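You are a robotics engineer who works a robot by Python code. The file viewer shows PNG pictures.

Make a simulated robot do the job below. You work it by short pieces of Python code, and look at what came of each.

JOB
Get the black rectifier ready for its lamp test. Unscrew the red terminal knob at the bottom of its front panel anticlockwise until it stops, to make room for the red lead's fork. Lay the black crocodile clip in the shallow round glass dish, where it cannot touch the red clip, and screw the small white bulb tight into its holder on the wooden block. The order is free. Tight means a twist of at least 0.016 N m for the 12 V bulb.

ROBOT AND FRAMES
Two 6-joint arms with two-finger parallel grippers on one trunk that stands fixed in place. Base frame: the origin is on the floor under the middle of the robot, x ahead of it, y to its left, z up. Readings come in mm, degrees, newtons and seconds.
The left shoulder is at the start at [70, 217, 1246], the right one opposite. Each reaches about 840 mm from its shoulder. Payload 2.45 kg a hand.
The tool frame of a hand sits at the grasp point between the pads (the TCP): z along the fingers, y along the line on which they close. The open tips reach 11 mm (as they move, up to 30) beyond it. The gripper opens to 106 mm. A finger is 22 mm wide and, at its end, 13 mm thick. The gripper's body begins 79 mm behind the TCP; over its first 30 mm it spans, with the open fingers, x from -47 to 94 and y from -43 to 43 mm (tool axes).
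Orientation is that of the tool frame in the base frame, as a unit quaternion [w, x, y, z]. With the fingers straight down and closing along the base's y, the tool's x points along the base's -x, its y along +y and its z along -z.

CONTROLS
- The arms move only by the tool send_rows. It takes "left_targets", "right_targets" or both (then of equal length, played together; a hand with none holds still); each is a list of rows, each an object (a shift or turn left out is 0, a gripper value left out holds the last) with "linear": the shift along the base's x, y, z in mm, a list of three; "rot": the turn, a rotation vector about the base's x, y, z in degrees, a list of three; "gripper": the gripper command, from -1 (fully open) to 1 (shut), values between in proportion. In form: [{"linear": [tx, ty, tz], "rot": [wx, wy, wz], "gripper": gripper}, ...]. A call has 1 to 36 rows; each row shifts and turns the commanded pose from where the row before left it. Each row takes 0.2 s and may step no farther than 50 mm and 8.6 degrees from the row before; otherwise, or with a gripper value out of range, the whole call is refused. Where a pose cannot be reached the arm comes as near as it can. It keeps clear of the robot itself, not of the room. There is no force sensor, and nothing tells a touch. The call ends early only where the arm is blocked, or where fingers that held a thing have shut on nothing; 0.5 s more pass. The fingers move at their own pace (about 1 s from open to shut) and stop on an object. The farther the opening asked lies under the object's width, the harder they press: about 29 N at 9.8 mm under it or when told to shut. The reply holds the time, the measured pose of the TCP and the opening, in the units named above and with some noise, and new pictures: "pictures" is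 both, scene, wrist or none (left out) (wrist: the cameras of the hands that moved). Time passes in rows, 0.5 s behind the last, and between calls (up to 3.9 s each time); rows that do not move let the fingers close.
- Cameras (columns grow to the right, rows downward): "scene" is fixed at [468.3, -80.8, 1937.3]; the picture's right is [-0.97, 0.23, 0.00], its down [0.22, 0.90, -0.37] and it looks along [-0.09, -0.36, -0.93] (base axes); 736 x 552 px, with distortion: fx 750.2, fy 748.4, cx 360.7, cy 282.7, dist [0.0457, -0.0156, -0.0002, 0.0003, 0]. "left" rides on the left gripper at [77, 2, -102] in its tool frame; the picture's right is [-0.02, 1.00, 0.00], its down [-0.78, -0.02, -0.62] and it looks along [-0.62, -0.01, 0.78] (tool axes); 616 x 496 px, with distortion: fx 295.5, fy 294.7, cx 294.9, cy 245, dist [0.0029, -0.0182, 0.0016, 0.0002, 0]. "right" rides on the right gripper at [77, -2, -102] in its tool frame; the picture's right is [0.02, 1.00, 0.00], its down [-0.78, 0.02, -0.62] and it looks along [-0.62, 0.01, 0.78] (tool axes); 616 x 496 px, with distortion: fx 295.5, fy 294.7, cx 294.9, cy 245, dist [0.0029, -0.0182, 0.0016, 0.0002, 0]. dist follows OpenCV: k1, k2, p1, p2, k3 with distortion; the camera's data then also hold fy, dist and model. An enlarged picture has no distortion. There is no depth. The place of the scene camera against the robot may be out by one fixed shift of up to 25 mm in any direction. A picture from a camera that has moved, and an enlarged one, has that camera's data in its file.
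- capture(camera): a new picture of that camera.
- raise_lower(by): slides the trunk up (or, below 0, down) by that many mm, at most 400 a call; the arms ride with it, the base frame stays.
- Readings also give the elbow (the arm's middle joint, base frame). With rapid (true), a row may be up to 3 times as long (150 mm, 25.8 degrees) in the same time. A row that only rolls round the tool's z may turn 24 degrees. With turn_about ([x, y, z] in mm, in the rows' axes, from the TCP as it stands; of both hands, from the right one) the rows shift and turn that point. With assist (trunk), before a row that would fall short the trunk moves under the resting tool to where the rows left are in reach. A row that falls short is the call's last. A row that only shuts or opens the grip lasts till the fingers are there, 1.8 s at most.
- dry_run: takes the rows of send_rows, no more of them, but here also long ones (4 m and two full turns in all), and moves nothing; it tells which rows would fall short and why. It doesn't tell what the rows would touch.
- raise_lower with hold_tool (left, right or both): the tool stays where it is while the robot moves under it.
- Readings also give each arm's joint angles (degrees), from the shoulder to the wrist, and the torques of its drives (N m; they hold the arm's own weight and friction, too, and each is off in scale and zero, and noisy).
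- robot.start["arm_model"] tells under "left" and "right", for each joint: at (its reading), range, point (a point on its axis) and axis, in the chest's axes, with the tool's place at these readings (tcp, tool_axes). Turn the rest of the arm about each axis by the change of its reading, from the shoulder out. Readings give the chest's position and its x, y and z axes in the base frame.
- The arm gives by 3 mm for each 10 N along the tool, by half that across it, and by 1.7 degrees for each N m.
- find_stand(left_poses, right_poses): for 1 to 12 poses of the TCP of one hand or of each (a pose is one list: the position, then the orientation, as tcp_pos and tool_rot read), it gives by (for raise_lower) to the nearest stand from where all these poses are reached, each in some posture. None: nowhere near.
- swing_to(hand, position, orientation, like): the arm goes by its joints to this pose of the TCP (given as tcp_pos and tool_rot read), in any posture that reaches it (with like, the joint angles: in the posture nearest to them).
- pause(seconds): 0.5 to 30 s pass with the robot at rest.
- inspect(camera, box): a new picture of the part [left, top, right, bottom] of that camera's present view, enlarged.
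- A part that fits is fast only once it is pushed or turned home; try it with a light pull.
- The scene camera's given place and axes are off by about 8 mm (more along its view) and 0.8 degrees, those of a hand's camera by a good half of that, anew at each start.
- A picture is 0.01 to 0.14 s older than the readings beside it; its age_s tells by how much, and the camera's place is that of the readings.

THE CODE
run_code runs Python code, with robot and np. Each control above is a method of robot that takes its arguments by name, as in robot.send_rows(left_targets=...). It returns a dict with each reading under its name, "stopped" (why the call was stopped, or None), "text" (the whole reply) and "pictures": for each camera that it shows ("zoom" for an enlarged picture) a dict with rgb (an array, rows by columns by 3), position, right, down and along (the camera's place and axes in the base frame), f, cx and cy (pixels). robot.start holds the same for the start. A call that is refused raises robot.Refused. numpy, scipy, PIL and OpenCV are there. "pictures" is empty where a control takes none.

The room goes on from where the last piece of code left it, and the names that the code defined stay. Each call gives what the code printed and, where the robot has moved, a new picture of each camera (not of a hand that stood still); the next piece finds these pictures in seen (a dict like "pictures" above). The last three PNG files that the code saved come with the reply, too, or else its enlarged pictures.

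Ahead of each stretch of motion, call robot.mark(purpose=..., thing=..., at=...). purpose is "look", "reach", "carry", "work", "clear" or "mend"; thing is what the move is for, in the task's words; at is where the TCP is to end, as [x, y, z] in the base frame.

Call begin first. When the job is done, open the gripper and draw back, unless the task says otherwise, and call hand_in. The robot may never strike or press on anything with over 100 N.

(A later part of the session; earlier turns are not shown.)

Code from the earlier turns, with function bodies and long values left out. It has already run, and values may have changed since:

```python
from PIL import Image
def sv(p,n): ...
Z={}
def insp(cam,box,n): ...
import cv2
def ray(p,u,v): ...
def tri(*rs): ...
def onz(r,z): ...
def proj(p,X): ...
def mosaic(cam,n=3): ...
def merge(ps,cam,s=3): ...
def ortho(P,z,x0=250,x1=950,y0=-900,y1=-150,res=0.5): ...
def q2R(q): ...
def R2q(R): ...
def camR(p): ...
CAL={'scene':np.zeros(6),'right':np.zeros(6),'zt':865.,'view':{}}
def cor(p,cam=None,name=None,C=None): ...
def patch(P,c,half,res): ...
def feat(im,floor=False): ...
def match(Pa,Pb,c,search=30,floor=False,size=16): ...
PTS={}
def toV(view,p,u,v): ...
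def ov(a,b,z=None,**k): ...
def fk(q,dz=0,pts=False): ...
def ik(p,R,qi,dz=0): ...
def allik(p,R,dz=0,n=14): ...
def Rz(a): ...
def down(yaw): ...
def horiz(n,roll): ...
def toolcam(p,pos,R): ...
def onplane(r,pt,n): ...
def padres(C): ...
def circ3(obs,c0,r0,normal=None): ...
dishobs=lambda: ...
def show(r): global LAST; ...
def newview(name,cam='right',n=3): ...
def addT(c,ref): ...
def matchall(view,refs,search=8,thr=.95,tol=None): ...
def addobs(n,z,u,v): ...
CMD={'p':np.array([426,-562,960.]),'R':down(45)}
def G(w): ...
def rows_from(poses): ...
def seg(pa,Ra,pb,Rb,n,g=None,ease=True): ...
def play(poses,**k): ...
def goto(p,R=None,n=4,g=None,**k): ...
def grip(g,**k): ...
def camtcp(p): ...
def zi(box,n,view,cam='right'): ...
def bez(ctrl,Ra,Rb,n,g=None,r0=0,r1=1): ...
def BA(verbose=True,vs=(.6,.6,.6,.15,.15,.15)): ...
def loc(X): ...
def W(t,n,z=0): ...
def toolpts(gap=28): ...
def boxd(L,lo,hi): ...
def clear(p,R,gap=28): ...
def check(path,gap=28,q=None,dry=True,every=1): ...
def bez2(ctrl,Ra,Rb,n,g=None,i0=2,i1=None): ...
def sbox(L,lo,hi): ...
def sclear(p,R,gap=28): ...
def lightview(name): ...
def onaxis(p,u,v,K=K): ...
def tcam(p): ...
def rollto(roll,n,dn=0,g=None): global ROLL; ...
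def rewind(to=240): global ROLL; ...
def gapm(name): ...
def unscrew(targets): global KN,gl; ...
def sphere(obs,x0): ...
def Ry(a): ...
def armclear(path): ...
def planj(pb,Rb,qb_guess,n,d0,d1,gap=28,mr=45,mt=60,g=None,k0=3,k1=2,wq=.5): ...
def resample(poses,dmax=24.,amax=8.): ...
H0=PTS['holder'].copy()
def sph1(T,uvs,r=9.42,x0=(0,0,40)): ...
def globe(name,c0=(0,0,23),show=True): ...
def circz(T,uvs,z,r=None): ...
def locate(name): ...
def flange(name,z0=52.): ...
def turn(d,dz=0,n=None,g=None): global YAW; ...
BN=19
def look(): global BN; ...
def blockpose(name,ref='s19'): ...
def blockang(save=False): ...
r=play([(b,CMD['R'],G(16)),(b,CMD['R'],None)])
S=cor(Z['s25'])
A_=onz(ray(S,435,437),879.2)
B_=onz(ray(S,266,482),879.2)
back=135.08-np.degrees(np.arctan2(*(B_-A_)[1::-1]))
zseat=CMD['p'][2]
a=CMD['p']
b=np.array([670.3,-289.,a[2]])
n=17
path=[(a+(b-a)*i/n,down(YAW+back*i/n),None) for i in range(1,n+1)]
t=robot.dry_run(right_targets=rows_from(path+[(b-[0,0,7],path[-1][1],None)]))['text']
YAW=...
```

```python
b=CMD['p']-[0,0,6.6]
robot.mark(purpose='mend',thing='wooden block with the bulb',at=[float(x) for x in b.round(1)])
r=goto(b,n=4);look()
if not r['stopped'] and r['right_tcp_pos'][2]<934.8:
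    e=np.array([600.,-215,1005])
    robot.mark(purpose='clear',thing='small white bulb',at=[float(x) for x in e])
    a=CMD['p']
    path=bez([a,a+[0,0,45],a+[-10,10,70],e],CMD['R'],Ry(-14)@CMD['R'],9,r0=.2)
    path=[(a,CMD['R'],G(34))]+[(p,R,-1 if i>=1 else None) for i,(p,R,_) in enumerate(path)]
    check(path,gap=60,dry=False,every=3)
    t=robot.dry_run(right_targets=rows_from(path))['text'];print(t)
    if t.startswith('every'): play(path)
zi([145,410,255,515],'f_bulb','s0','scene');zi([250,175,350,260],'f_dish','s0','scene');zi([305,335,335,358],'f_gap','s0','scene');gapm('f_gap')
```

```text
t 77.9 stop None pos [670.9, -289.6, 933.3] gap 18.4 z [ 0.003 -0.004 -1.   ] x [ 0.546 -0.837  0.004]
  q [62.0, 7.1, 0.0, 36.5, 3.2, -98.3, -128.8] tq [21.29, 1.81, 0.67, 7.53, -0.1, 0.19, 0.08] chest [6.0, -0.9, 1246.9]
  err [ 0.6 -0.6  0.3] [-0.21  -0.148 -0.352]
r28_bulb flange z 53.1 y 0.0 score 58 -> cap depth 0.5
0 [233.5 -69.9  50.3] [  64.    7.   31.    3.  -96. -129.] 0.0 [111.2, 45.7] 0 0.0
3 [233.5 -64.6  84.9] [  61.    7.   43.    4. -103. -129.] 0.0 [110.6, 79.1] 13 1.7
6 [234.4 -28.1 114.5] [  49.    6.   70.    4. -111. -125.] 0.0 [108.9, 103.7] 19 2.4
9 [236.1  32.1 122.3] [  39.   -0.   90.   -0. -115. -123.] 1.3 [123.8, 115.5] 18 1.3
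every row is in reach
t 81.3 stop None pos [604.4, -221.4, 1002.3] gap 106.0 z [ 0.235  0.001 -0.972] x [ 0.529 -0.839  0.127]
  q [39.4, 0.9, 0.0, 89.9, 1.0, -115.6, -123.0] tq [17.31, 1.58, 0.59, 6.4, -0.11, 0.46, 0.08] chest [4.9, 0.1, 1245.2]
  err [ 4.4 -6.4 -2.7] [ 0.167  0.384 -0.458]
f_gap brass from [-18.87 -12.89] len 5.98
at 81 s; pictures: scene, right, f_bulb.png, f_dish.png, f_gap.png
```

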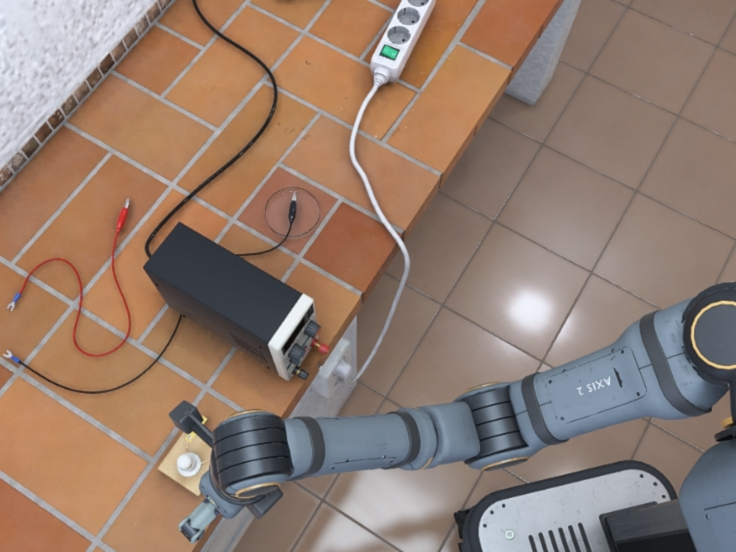

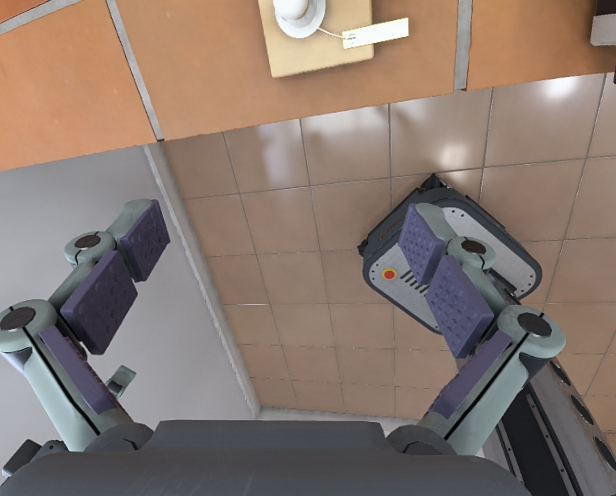

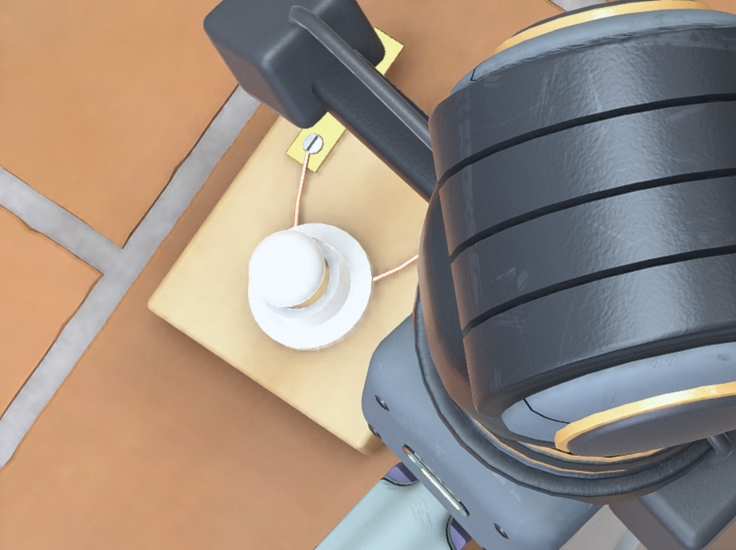

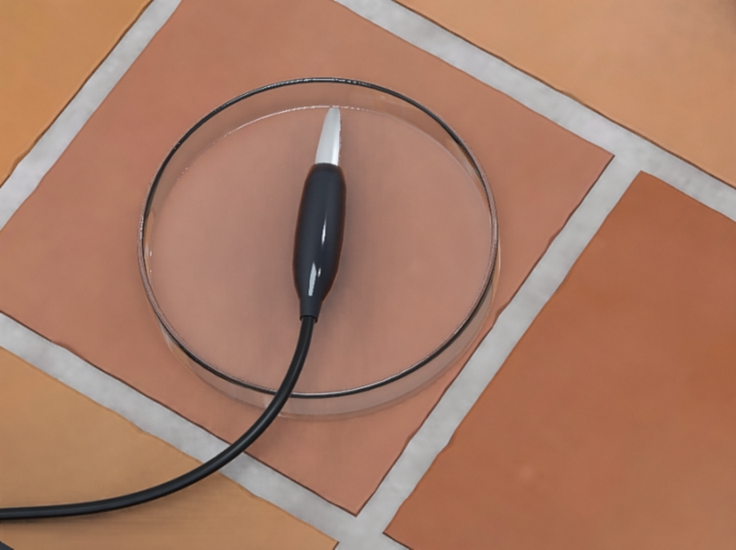

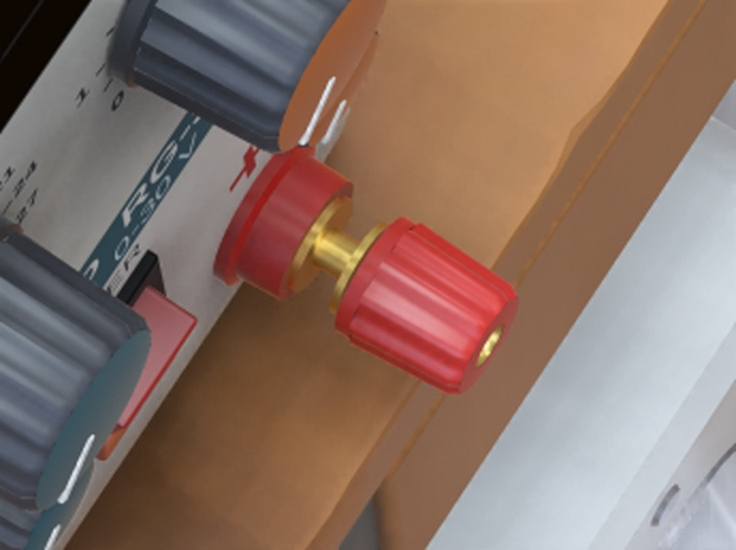

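```python
F=cor(Z['f_dish']);D8=cor(Z['r8_dish'])
for n,a,b in (('tip',(334,107),(1035-616,198)),('mid',(320,240),(922-616,219)),('end',(308,318),(842-616,233))):
    x,e=tri(ray(F,*a),ray(D8,*b));print(n,x,e,'from dish centre',np.linalg.norm(x[:2]-[460.2,-643]).round(1))
S=cor(Z['f_bulb']);A_=onz(ray(S,313,144),879.2);C_=onz(ray(S,310,286),881.7)
print('block shift',A_-PTS['screwA'],'turn',np.degrees(np.arctan2(*(A_-C_)[1::-1])-np.arctan2(*(PTS['screwA']-H0)[1::-1])))
p=zi([250,280,370,400],'f_panel','s0','scene')
Image.fromarray(np.hstack([Z['s_panel']['rgb'],p['rgb']])).save('two.png')
zi([235,0,425,100],'f_block','none');
```

```text
tip [ 448.722 -678.287  870.399] [0.6, 0.6] from dish centre 37.1
mid [ 459.144 -641.985  872.492] [0.8, 0.8] from dish centre 1.5
end [ 466.448 -621.334  873.33 ] [0.4, 0.4] from dish centre 22.5
block shift [-26.549   1.351   0.12 ] turn 0.14458775381537642
at 81 s; pictures: f_panel.png, two.png, f_block.png
```

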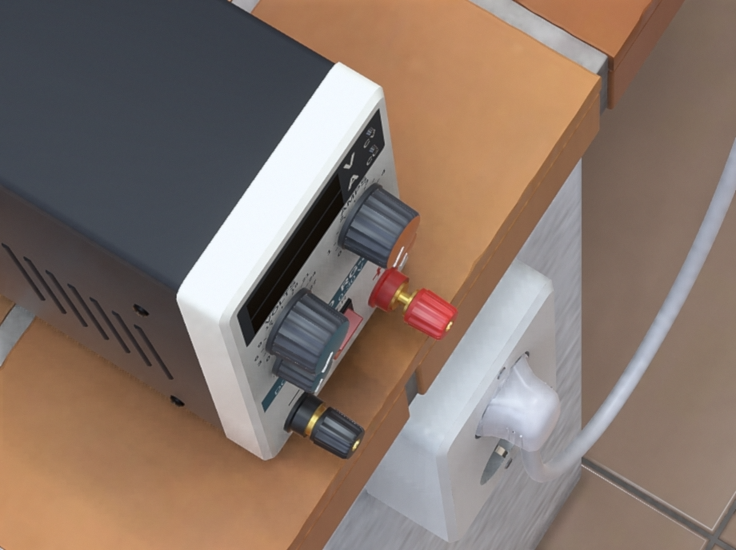

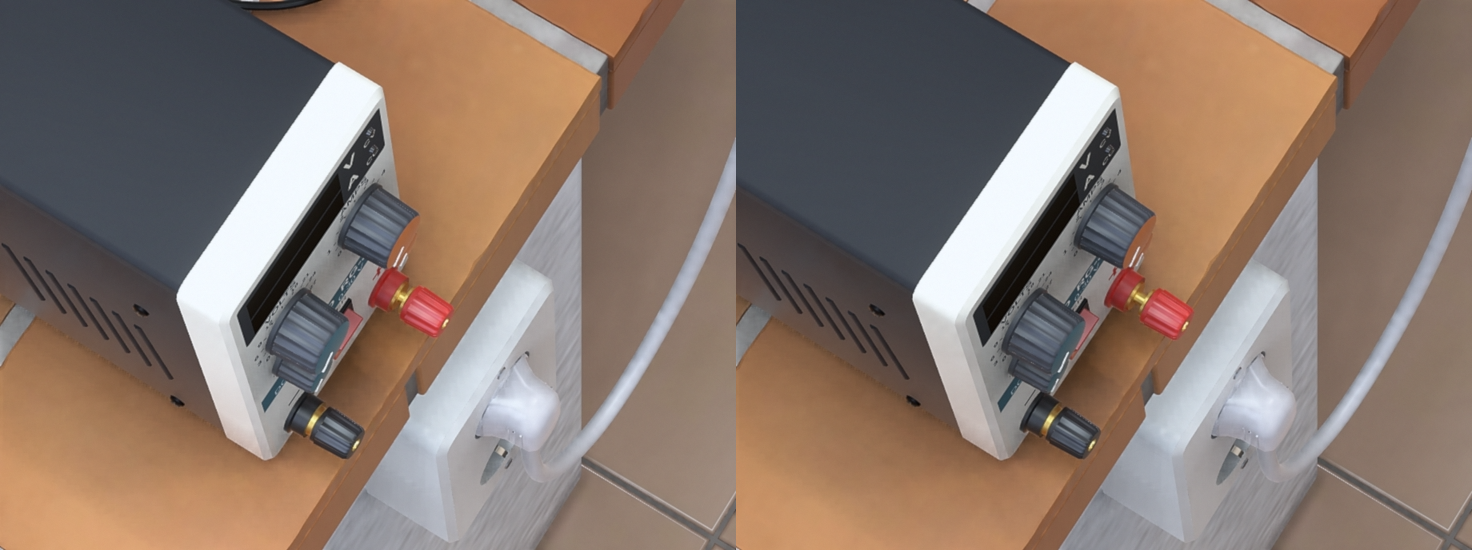

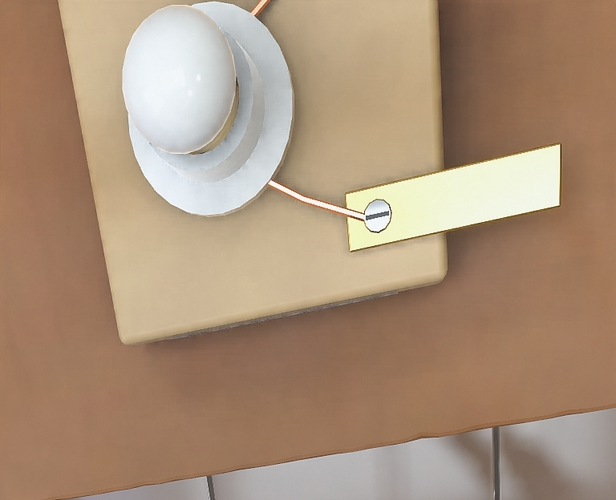

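```python
rimF=[(141,240),(320,80),(495,235),(315,396),(190,355),(450,345)]
rim8=[(76,205),(556,225),(234,154),(374,270),(440,172),(130,236),(500,259)]
c8,e=circ3([(F,rimF),(D8,rim8)],[460,-643,873],43);print('rim via r8',c8,e)
print('rim via close views',circ3(dishobs()+[(cor(Z['r1_dish']),[(98,200),(240,33),(513,320),(370,469),(200,400),(440,130),(130,85)])],[460,-650,878],44))
# the view taken just after letting go
D4=cor(Z['r4_dish']);S4=cor(Z['s4_dish'])
print('r4 rim',circ3([(D4,[(42,300),(295,98),(543,300),(110,165),(490,180)]),(F,rimF)],[460,-643,873],43))
print('r4 tip',tri(ray(D4,289,137),ray(F,334,107)),'end',tri(ray(D4,294,461),ray(F,308,318)),tri(ray(D4,294,461),ray(S4,402,269)))
print('on counter',PTS['cliptip'],PTS['clipend'],CAL['zt'])
Image.fromarray(cv2.resize(Z['r8_dish']['rgb'][120:370,40:590],None,fx=2.2,fy=2.2,interpolation=cv2.INTER_CUBIC)).save('a.png')
Image.fromarray(np.hstack([Z['r3_dish']['rgb'],Z['r4_dish']['rgb']])).save('two.png')
zi([270,188,318,242],'f_clip','s0','scene');
```

```text
rim via r8 [ 459.906 -641.14   875.325   43.012] 0.8373683490846489
rim via close views (array([ 460.175, -642.84 ,  872.765,   43.347]), np.float64(0.9588949071925654))
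r4 rim (array([ 460.429, -643.544,  870.731,   43.309]), np.float64(0.8167285097267794))
r4 tip (array([ 449.725, -679.107,  868.742]), [0.5, 0.5]) end (array([ 467.385, -621.913,  872.172]), [0.6, 0.6]) (array([ 467.401, -622.089,  872.382]), [0.6, 0.6])
on counter [ 401.457 -589.168  865.775] [ 443.197 -547.147  866.749] 858.4141025377305
at 81 s; pictures: a.png, two.png, f_clip.png
```

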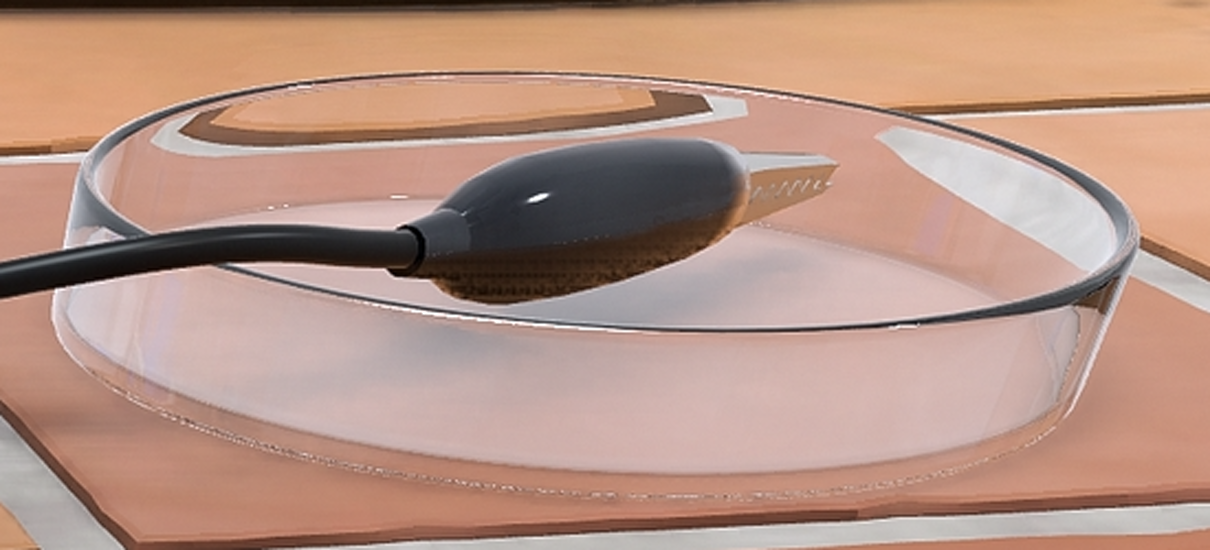

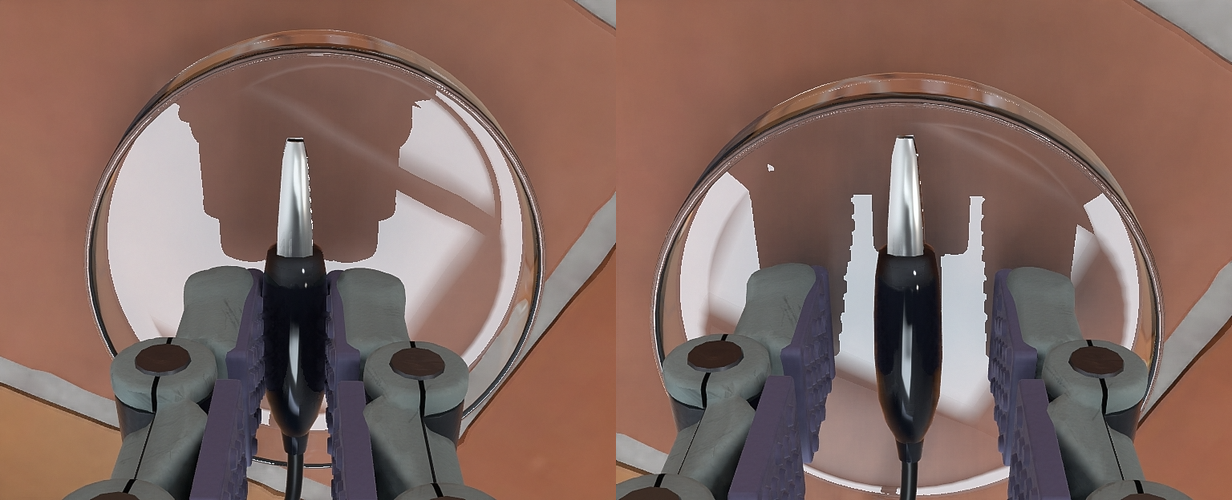

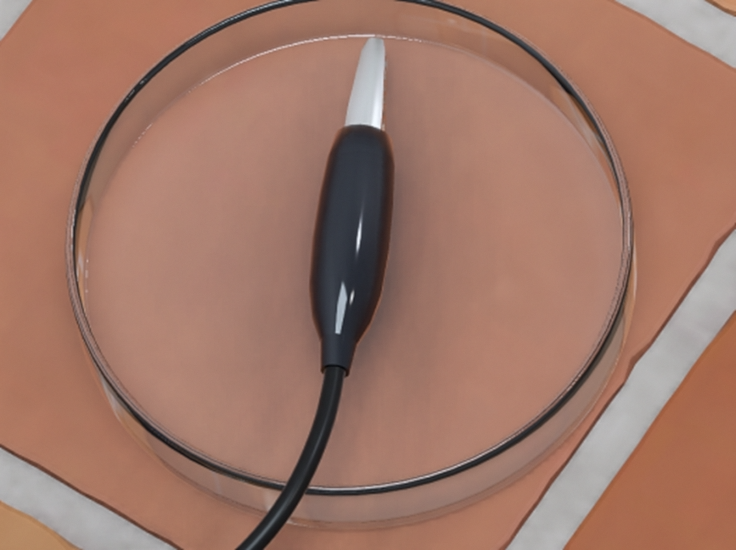

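Request:
hand_in()

```text
Handed in.
```

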